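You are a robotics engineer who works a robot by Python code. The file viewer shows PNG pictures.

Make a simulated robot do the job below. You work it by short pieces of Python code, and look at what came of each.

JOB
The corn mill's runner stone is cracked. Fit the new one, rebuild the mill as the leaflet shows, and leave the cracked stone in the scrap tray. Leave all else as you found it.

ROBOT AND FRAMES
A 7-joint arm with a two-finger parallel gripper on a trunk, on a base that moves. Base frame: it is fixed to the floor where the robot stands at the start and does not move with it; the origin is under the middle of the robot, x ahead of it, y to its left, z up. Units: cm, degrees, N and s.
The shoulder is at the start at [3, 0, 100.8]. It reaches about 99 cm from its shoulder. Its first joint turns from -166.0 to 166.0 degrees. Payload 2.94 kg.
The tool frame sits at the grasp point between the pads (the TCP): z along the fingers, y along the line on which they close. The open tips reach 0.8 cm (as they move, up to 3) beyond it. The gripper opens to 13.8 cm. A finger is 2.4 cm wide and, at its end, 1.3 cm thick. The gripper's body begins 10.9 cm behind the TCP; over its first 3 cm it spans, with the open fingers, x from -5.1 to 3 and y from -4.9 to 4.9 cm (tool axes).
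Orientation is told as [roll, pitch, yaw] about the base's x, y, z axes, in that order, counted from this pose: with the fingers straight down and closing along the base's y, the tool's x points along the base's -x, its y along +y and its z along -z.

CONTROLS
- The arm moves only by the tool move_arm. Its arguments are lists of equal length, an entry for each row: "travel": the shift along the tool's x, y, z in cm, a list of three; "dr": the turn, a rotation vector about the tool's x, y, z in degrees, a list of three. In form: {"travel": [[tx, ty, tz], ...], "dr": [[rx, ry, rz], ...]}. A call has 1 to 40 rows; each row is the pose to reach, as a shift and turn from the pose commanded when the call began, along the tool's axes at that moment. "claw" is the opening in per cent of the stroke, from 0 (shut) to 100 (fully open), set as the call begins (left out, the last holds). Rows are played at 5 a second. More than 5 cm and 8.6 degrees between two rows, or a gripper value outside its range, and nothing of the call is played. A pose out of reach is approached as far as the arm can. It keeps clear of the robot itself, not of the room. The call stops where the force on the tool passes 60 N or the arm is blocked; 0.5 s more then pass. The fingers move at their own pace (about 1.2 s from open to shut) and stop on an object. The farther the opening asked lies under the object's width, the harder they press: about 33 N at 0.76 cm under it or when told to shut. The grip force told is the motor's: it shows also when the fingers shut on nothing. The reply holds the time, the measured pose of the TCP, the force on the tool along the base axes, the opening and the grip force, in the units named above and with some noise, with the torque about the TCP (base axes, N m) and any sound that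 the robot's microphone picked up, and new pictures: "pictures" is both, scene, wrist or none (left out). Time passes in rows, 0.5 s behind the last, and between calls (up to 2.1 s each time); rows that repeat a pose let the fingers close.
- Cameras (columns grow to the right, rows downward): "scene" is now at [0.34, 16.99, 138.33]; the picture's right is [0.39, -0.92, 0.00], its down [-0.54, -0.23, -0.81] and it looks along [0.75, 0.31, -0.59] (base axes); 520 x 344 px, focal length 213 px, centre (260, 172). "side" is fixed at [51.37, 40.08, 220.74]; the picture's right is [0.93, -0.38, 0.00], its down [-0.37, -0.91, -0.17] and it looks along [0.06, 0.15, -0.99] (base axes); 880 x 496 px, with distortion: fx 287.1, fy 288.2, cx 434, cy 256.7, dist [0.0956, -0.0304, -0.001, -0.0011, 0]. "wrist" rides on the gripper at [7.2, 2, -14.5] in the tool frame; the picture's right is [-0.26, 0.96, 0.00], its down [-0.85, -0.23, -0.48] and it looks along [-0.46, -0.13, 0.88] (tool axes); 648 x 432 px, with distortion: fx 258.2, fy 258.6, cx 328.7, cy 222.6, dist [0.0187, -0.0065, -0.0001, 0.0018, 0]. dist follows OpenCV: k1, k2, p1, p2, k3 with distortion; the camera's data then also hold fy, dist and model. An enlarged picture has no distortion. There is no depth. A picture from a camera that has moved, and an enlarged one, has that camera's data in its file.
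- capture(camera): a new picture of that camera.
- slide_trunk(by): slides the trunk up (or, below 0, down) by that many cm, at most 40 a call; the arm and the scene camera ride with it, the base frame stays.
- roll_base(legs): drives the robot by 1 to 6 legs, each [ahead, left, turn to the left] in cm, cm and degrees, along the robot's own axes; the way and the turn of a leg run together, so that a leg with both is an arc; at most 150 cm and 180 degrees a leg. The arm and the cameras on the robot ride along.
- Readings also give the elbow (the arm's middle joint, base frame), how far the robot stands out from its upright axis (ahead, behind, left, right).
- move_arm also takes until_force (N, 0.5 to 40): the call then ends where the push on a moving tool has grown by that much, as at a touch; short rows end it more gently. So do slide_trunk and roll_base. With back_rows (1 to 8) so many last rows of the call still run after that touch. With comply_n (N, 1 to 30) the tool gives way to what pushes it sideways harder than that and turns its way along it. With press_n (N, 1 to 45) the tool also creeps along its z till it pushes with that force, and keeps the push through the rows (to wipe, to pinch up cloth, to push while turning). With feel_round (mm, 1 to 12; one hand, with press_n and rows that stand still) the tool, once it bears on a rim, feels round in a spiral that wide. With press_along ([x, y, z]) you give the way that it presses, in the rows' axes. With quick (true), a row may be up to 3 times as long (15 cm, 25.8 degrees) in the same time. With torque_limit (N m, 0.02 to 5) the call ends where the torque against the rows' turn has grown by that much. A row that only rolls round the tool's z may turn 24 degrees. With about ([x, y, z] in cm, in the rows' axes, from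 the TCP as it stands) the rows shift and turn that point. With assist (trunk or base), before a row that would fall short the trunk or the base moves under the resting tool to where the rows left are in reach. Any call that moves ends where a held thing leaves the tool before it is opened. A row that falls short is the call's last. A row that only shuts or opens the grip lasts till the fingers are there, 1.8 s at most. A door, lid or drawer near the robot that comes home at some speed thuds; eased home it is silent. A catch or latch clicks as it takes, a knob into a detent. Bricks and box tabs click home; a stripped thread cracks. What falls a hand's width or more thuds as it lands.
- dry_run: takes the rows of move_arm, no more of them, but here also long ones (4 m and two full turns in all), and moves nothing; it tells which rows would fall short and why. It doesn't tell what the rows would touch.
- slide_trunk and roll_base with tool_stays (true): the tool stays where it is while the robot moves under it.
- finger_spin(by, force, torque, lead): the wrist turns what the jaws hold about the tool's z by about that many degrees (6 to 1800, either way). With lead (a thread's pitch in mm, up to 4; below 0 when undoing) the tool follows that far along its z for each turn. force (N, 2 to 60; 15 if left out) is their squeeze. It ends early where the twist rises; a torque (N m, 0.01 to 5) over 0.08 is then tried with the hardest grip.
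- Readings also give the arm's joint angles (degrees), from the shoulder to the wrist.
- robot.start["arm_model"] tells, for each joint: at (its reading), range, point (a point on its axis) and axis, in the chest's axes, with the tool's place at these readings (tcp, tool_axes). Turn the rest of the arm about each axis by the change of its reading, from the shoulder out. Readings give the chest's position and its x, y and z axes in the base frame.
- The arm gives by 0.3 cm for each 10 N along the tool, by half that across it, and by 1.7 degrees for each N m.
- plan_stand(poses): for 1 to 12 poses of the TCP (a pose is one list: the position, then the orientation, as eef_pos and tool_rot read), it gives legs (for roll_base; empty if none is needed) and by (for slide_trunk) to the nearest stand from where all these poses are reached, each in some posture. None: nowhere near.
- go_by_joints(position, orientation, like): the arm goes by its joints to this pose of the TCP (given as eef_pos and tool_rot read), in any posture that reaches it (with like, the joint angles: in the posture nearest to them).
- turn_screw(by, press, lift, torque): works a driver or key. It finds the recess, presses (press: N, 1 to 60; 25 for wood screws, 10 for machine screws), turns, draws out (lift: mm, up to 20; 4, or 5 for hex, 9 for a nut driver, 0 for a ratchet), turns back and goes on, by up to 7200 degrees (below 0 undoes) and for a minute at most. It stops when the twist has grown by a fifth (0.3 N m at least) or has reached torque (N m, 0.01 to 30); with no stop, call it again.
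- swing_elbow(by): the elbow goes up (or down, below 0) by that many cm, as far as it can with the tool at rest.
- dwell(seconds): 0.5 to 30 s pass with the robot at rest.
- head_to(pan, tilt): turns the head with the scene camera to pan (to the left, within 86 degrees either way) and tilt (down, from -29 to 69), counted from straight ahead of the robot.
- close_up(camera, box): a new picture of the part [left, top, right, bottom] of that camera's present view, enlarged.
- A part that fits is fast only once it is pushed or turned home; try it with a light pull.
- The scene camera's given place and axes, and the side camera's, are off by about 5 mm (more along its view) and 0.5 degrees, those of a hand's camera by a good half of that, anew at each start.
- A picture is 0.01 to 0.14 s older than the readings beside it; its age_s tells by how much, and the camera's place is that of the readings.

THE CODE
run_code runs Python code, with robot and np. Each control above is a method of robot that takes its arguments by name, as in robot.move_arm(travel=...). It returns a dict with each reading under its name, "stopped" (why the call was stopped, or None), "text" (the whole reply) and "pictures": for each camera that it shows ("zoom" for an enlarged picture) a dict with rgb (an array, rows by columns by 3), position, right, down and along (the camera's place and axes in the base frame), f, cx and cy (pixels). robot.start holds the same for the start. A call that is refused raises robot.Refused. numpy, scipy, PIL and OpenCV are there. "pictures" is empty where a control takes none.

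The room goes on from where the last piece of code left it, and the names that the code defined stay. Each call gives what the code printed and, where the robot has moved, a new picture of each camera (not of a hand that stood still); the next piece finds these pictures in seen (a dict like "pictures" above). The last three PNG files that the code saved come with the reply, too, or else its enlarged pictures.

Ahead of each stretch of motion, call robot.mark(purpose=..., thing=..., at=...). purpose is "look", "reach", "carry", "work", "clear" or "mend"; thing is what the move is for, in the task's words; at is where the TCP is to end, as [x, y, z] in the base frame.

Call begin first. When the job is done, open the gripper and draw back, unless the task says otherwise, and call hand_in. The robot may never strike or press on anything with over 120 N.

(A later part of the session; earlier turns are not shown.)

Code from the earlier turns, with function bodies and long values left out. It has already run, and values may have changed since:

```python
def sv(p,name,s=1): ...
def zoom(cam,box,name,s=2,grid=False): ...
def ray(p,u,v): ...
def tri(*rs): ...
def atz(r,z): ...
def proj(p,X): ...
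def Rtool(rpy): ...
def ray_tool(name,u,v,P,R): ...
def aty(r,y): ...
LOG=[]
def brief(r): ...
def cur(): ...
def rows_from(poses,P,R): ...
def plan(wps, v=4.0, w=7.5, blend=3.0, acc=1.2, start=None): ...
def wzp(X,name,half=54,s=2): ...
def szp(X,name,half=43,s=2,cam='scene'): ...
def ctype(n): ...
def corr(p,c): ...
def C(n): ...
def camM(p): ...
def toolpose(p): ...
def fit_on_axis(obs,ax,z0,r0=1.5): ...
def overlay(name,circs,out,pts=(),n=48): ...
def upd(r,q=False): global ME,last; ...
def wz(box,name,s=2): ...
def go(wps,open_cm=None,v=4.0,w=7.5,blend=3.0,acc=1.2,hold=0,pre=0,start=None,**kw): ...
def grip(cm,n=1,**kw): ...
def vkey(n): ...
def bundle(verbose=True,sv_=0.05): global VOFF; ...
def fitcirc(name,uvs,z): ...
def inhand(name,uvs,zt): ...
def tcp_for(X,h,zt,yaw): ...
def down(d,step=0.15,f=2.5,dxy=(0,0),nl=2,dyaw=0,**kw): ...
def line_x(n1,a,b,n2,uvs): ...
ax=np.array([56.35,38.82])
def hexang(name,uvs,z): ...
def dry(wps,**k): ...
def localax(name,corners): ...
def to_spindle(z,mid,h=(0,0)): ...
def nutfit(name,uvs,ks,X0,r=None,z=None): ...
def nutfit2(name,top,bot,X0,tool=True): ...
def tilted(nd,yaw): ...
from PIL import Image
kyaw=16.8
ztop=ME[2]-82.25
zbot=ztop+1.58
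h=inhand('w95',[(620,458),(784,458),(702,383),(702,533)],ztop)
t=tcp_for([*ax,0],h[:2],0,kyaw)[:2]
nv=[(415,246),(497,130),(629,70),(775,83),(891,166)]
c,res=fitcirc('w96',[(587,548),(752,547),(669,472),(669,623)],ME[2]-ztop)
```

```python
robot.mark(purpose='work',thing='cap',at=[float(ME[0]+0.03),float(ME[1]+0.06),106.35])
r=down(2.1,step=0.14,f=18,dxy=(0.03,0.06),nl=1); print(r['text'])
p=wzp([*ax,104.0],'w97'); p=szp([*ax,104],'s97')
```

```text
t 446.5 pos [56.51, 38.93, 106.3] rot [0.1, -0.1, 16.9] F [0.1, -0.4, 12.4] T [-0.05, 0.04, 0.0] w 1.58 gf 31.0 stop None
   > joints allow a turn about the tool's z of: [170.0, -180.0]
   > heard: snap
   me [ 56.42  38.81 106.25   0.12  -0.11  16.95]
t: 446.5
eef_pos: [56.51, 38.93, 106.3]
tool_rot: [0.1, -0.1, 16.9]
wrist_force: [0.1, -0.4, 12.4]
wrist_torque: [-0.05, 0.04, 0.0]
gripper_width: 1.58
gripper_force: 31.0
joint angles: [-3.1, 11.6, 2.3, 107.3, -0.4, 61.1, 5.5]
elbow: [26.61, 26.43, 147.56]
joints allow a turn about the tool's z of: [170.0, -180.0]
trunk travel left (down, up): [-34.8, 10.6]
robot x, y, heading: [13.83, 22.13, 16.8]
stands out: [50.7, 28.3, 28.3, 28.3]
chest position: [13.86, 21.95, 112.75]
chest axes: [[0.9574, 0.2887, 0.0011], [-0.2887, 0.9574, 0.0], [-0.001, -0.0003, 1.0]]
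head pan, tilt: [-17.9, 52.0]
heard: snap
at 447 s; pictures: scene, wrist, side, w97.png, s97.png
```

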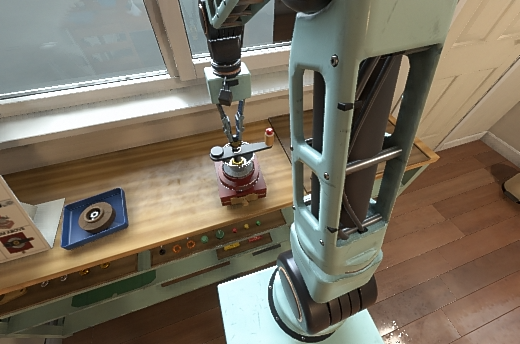

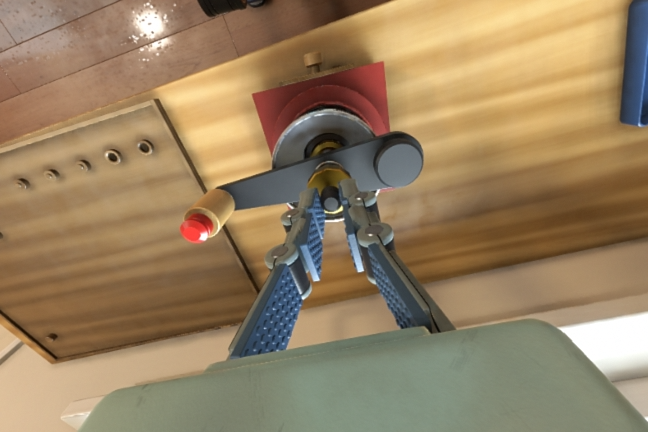

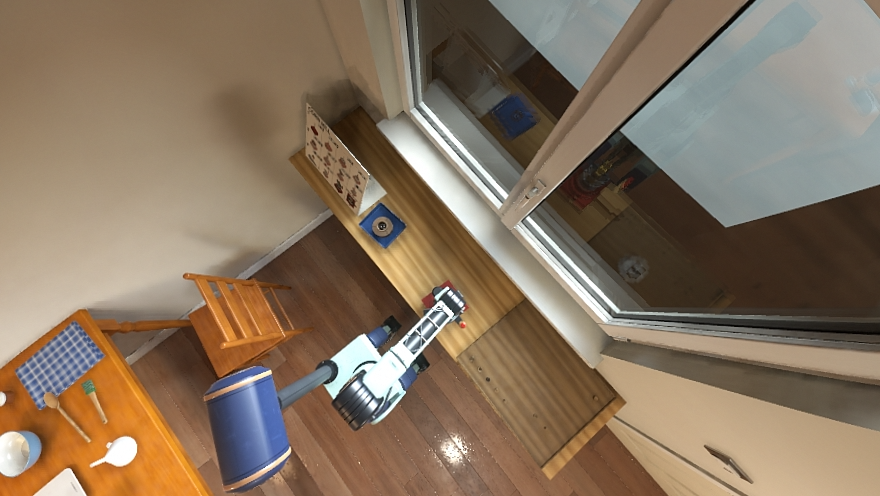

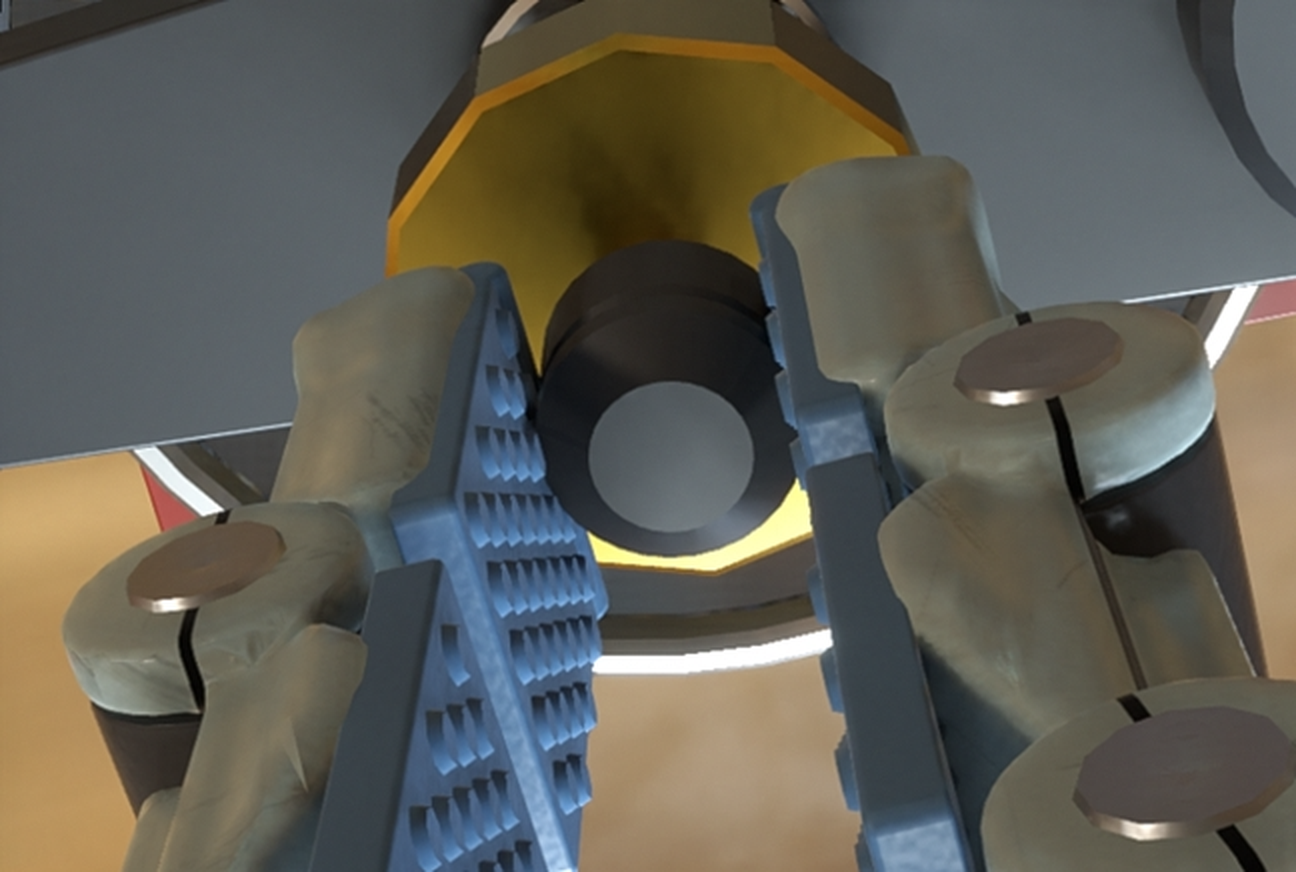

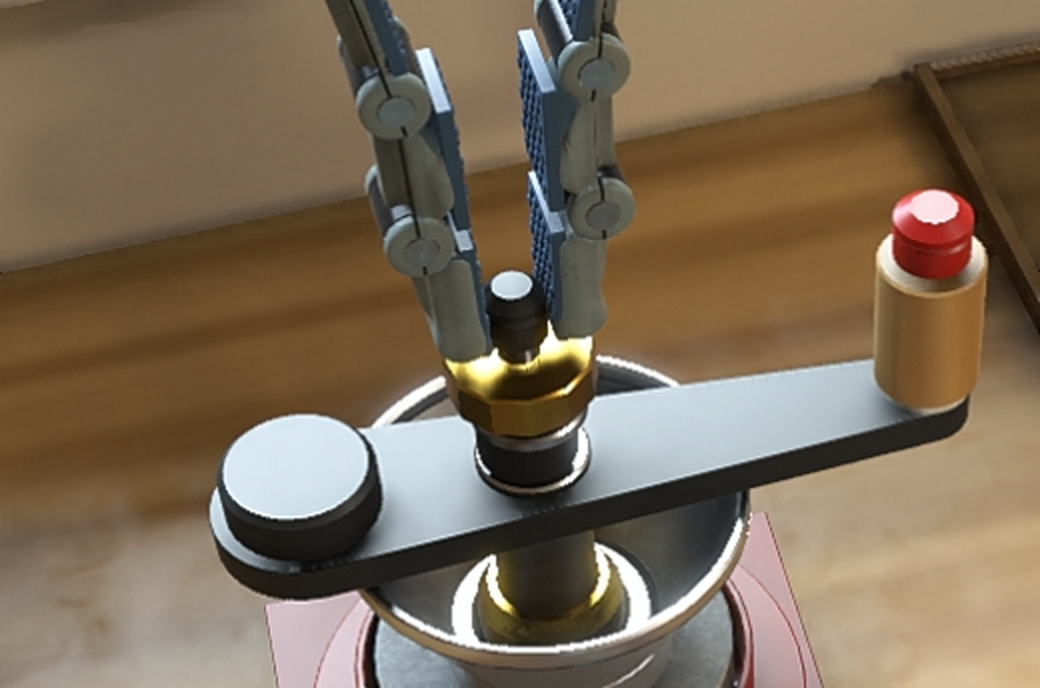

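```python
def up(d): return upd(robot.move_arm(travel=[[0,0,-d/2],[0,0,-d],[0,0,-d],[0,0,-d]],dr=[[0,0,0]]*4,pictures='none'))
r=up(0.40); print(r.keys())
fz=r['wrist_force'][2]
if fz>-1.5:
    r=up(float(np.clip((fz+2.5)*0.03,0.04,0.15)))
p=szp([*ax,104],'s98')
```

```text
t 447.4 pos [56.51, 38.94, 106.3] rot [0.1, -0.1, 16.8] F [0.7, -0.7, 7.1] T [0.0, -0.03, 0.02] w 1.58 gf 30.9 stop None
   > mean force: [0.73, -0.3, 6.93]
   > joints allow a turn about the tool's z of: [170.0, -180.0]
   me [ 56.42  38.82 106.25   0.11  -0.11  16.9 ]
dict_keys(['stopped', 'text', 't', 'eef_pos', 'tool_rot', 'wrist_force', 'mean force', 'wrist_torque', 'gripper_width', 'gripper_force', 'joint angles', 'elbow', "joints allow a turn about the tool's z of", 'trunk travel left (down, up)', 'robot x, y, heading', 'stands out', 'chest position', 'chest axes', 'head pan, tilt', 'pictures'])
t 448.3 pos [56.51, 38.94, 106.3] rot [0.1, 0.0, 16.8] F [3.0, 0.1, 1.8] T [-0.02, -0.09, -0.03] w 1.58 gf 31.2 stop None
   > mean force: [2.62, 0.15, 2.04]
   > joints allow a turn about the tool's z of: [170.0, -180.0]
   me [ 56.41  38.81 106.25   0.1   -0.05  16.91]
at 448 s; pictures: scene, wrist, side, s98.png
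```

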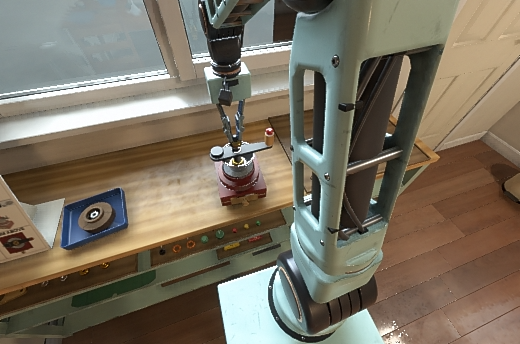

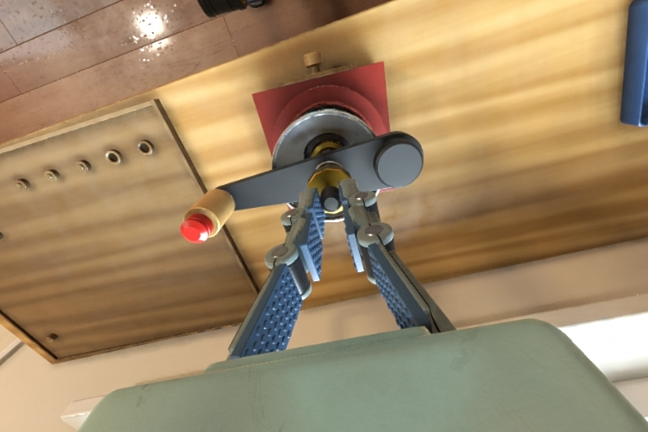

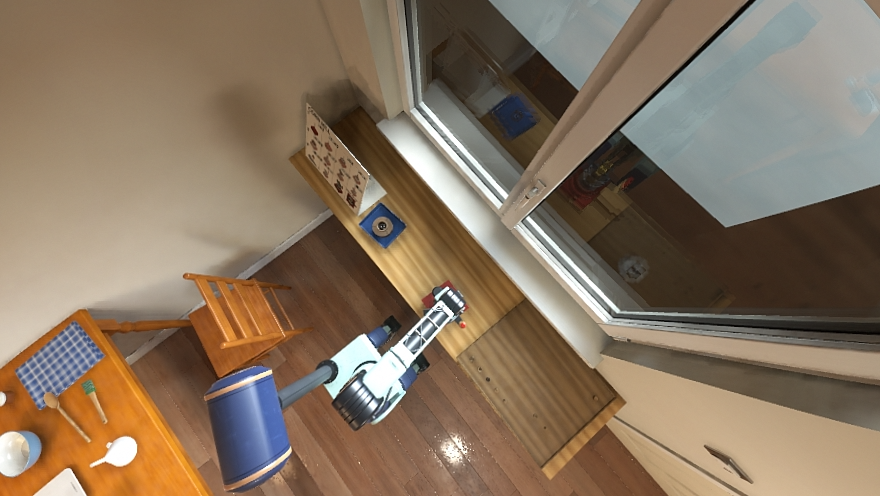

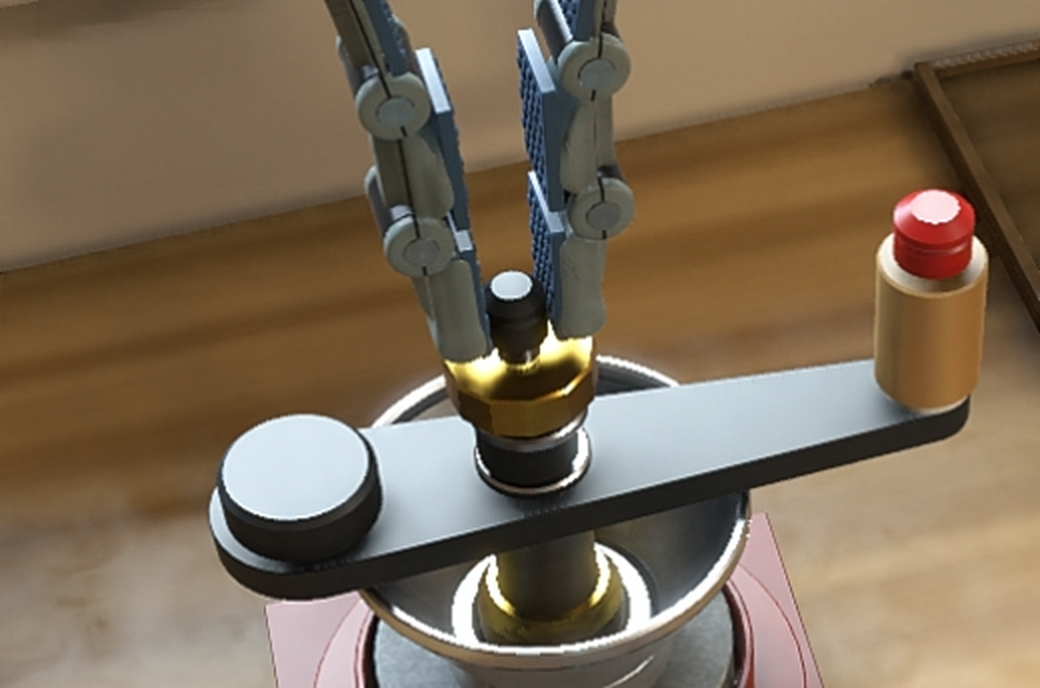

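```python
r=up(0.15); print(r['text'])
```

```text
t 449.2 pos [56.51, 38.94, 106.3] rot [0.1, -0.1, 16.8] F [4.0, 0.5, 0.7] T [0.01, -0.12, 0.02] w 1.58 gf 30.9 stop None
   > mean force: [4.86, 0.34, 0.5]
   > joints allow a turn about the tool's z of: [170.0, -180.0]
   me [ 56.41  38.81 106.26   0.07  -0.15  16.9 ]
t: 449.2
eef_pos: [56.51, 38.94, 106.3]
tool_rot: [0.1, -0.1, 16.8]
wrist_force: [4.0, 0.5, 0.7]
mean force: [4.86, 0.34, 0.5]
wrist_torque: [0.01, -0.12, 0.02]
gripper_width: 1.58
gripper_force: 30.9
joint angles: [-3.2, 11.3, 2.4, 107.6, -0.5, 61.0, 5.6]
elbow: [26.66, 26.79, 147.35]
joints allow a turn about the tool's z of: [170.0, -180.0]
trunk travel left (down, up): [-34.8, 10.6]
robot x, y, heading: [13.83, 22.13, 16.8]
stands out: [50.7, 28.3, 28.3, 28.3]
chest position: [14.02, 22.05, 112.71]
chest axes: [[0.9574, 0.2887, -0.0005], [-0.2887, 0.9574, 0.0001], [0.0005, 0.0, 1.0]]
head pan, tilt: [-17.9, 52.0]
at 449 s; pictures: scene, wrist, side
```

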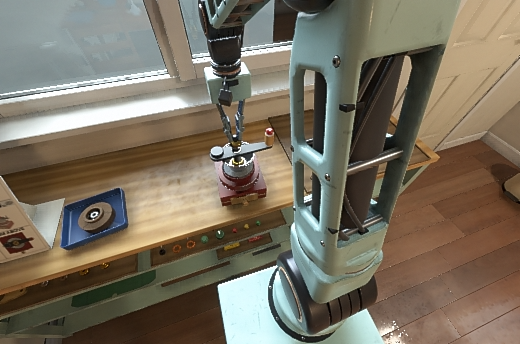

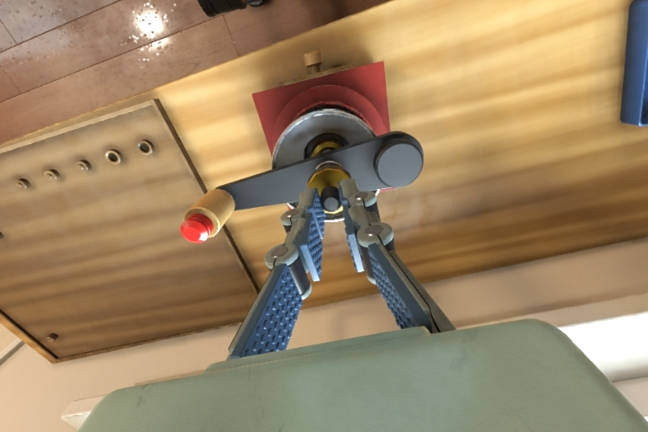

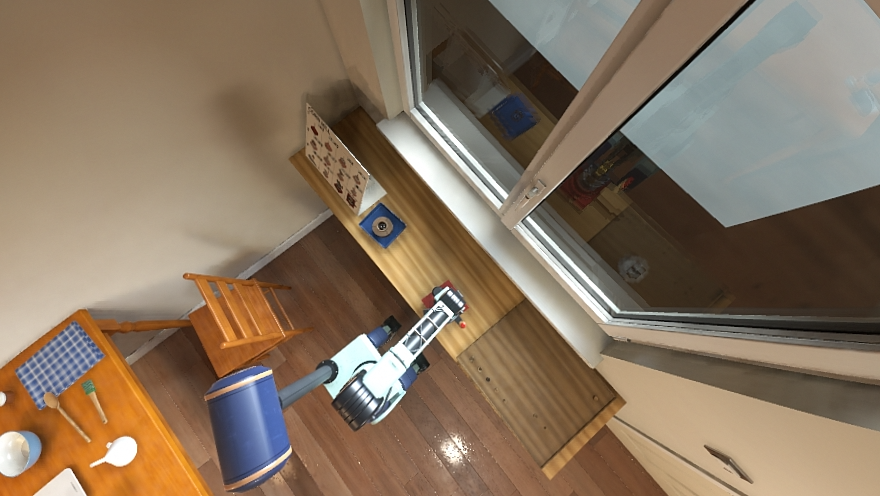

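```python
v=(Rtool(ME[3:]).T@[0.06,0.0,0.13])
r=upd(robot.move_arm(travel=[(v/2).tolist()]+[v.tolist()]*3,dr=[[0,0,0]]*4,pictures='none'))
```

```text
t 450.1 pos [56.52, 38.94, 106.3] rot [0.0, 0.2, 16.9] F [2.1, 1.1, -3.5] T [0.02, -0.13, 0.0] w 1.58 gf 31.5 stop None
   > mean force: [3.53, 0.66, -4.33]
   > joints allow a turn about the tool's z of: [170.0, -180.0]
   me [ 56.61  38.81 106.19   0.11  -0.05  16.91]
at 450 s; pictures: scene, wrist, side
```

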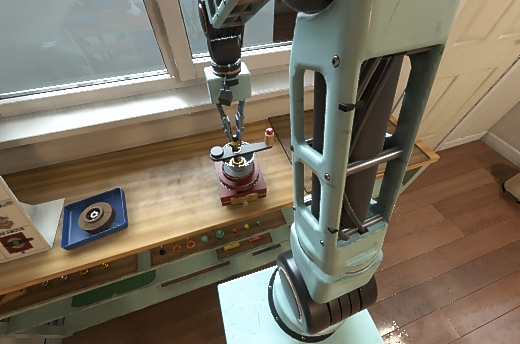

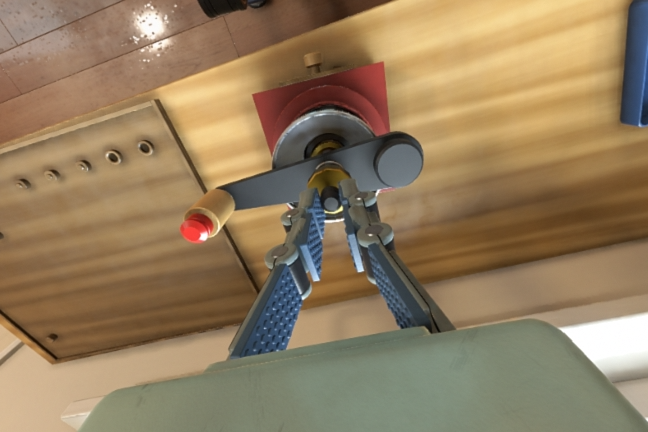

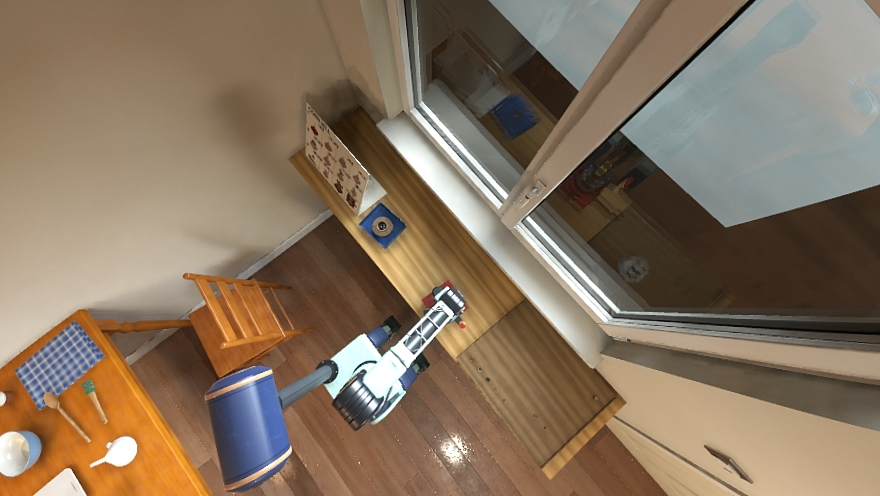

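```python
robot.mark(purpose='clear',thing='cap',at=[52,26,123])
r=go([[*ME[:2],115,kyaw],[52,26,123,kyaw]],open_cm=6.0,pre=3,blend=[4],hold=1)
p=szp([*ax,104],'s99'); p=szp([*ax,90],'s99b')
p=zoom('scene',[50,180,150,256],'s99t',2)
```

```text
t 454.4 pos [51.75, 26.32, 123.62] rot [0.1, -0.1, 16.9] F [0.3, 0.6, 0.2] T [0.01, -0.02, -0.01] w 5.96 gf 0.1 stop None
   > joints allow a turn about the tool's z of: [180.0, -160.0]
   me [ 51.89  26.19 123.51   0.16  -0.05  16.91]
at 454 s; pictures: scene, wrist, side, s99.png, s99b.png, s99t.png
```

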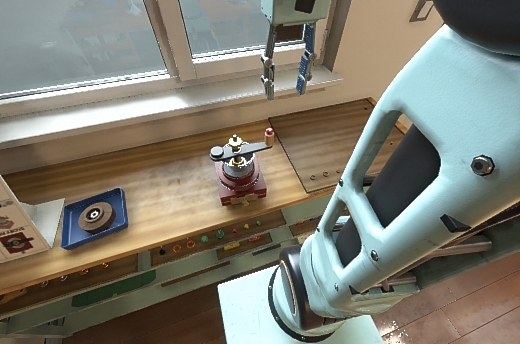

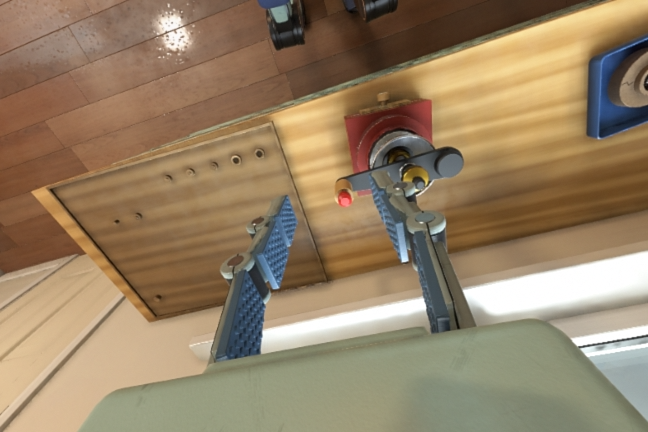

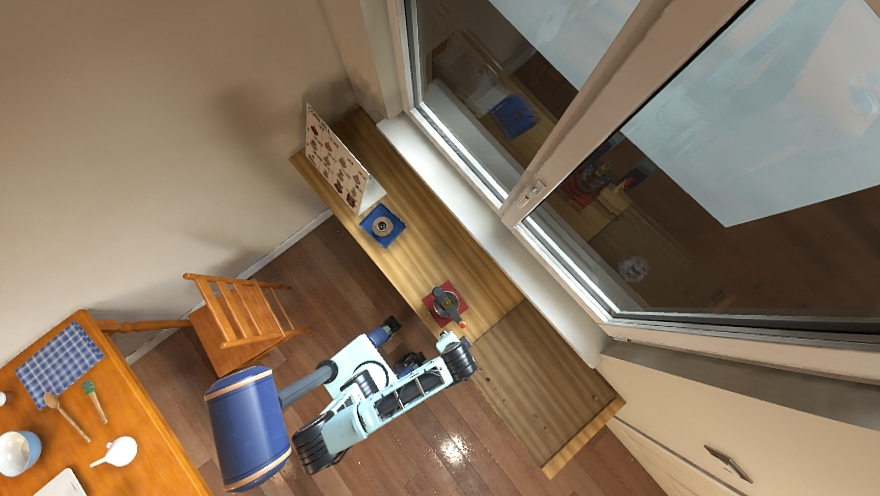

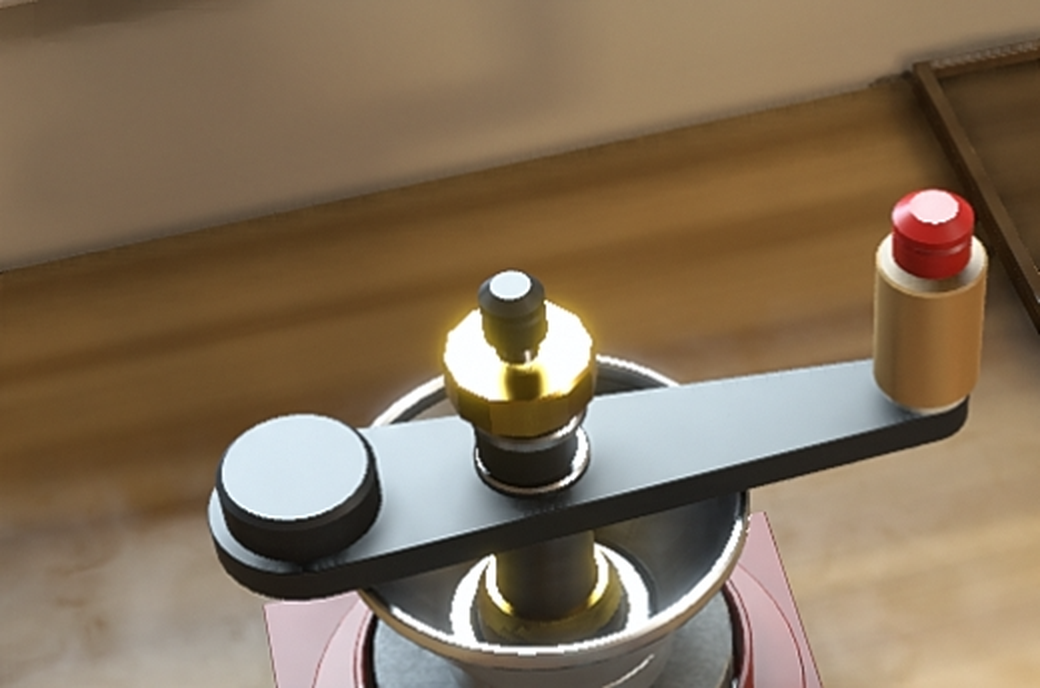

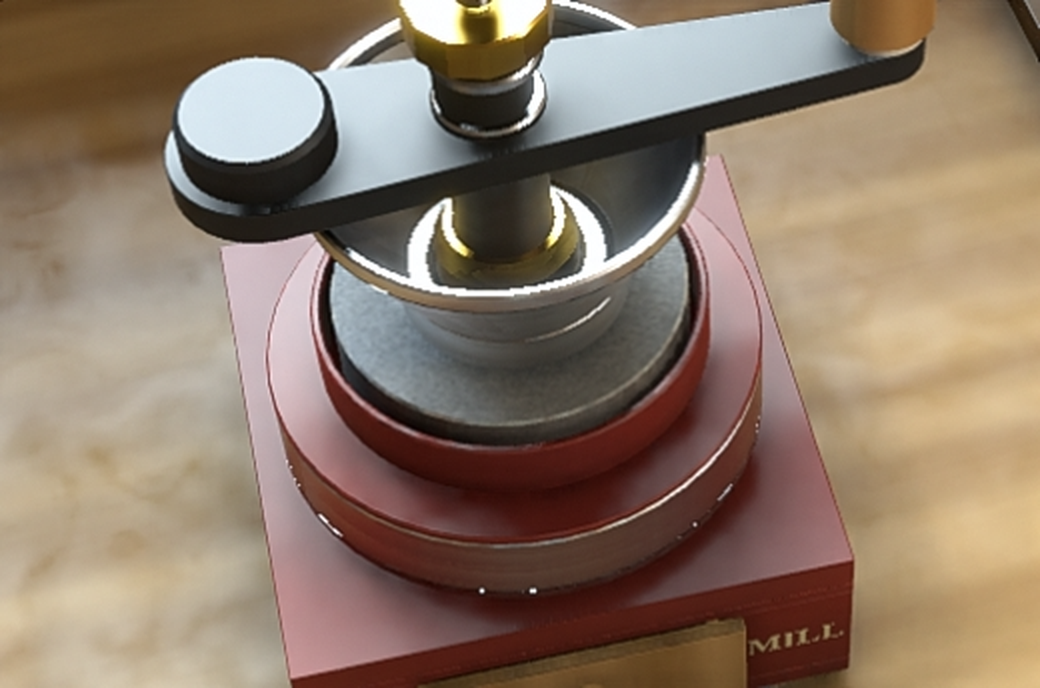

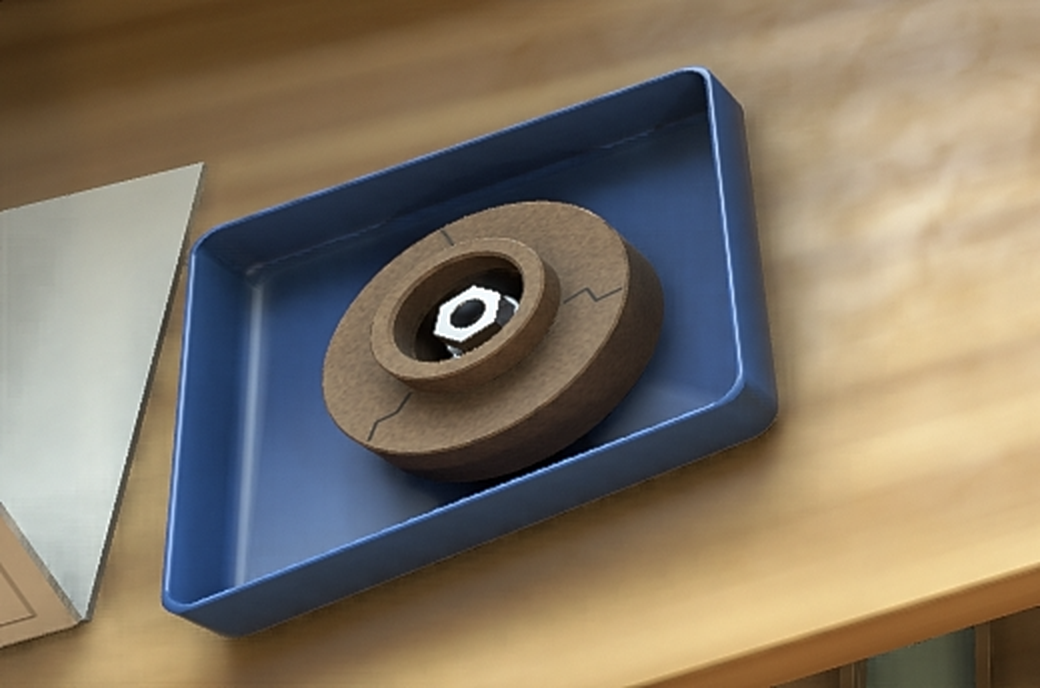

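```python
p=zoom('side',[400,265,660,480],'t99',1)
p=zoom('wrist',[20,100,360,330],'w99',1)
names=['sC','s99','sB_base','s99b','s36','s38','s41','s47','t99','w99','w44s','w44']
W=Image.new('RGB',(4*480,3*330))
for i,nm in enumerate(names): W.paste(Image.open(nm+'.png').convert('RGB').resize((480,330)),((i%4)*480,(i//4)*330))
W.save('sheet.png')
print([ (L['t'],L['heard']) for L in LOG if L.get('heard')])
print(max(np.linalg.norm(L['wrist_force']) for L in LOG if 'wrist_force' in L))
```

```text
[(13.3, 'pop'), (446.5, 'snap')]
12.406852945046138
at 454 s; pictures: t99.png, w99.png, sheet.png
```

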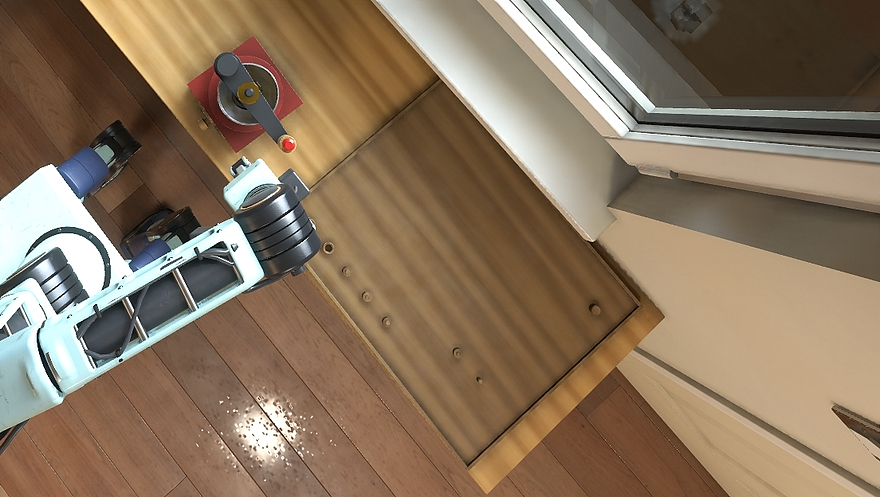

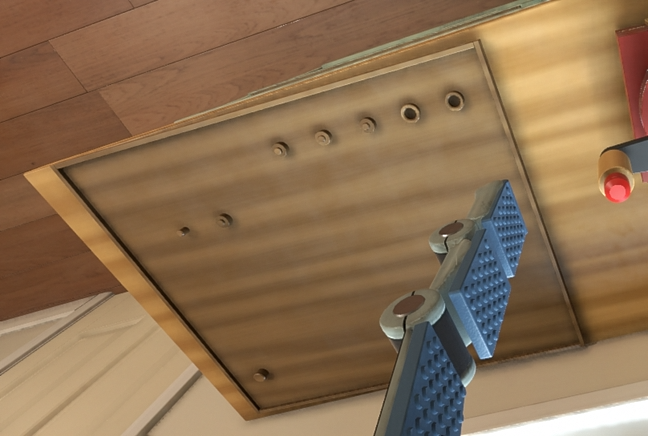

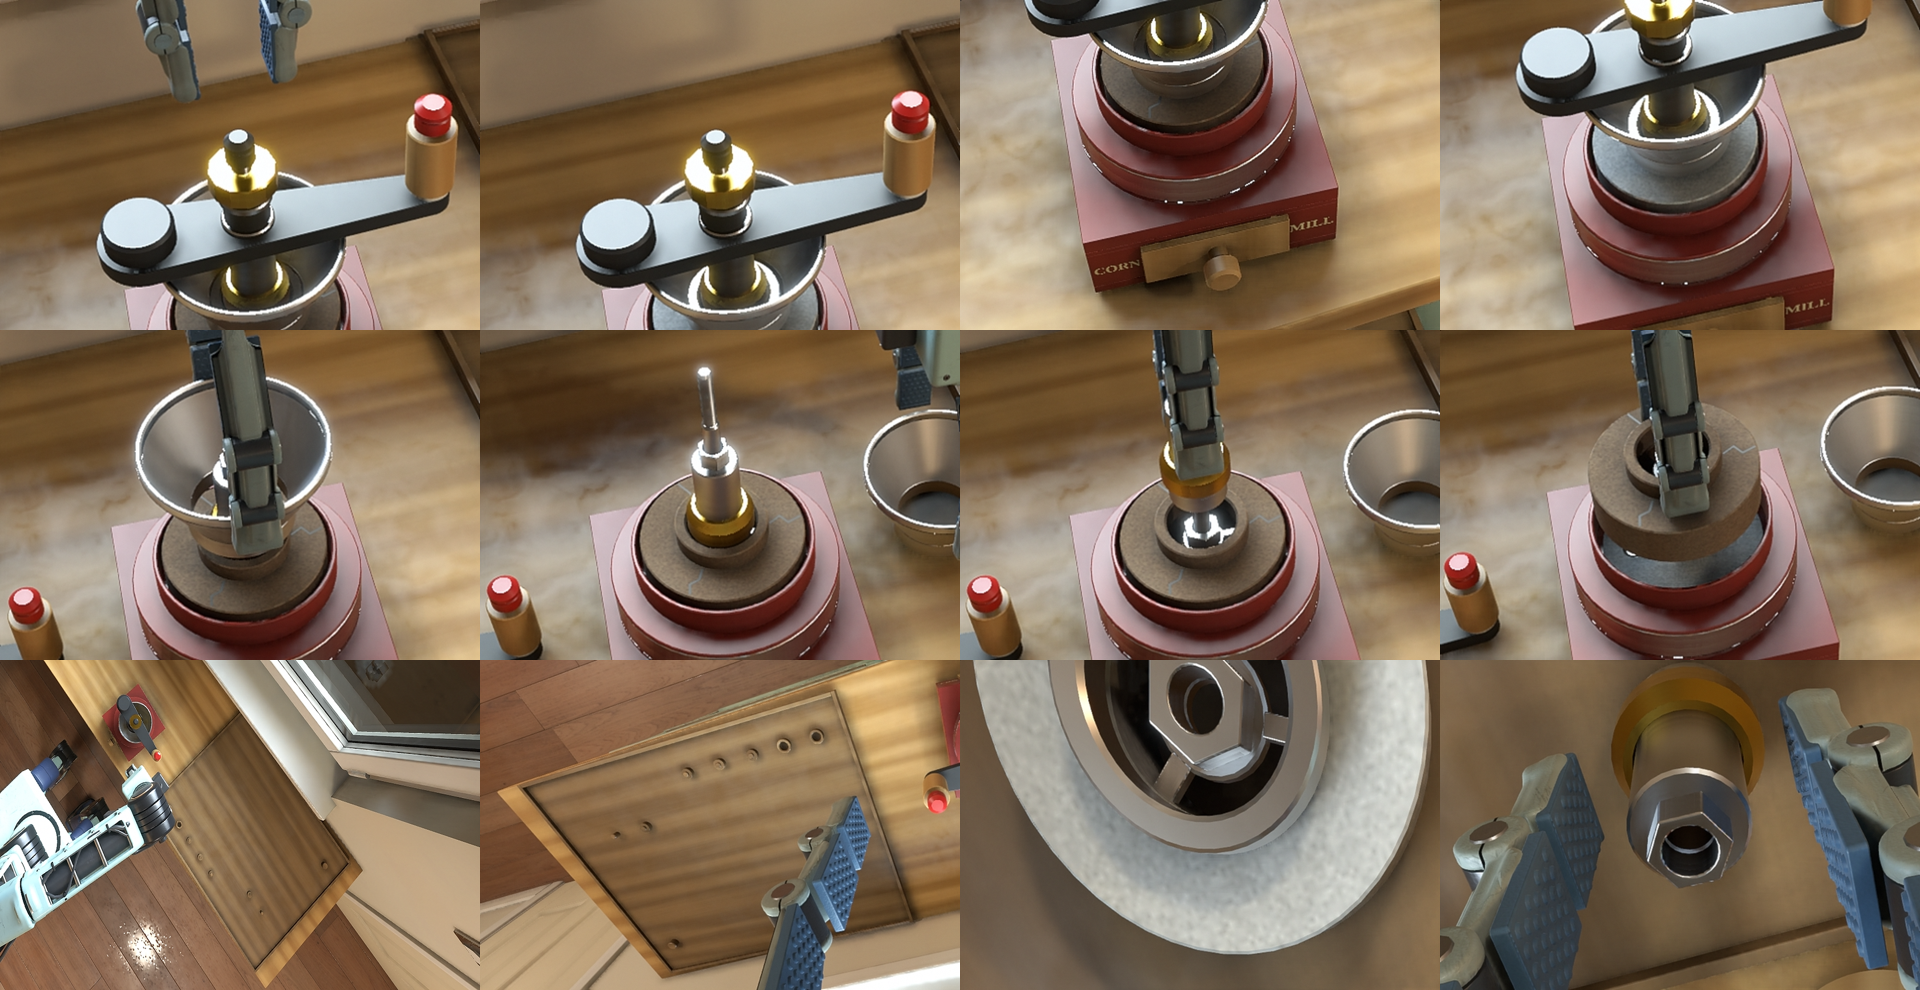

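Request:
hand_in()

```text
Handed in.
```

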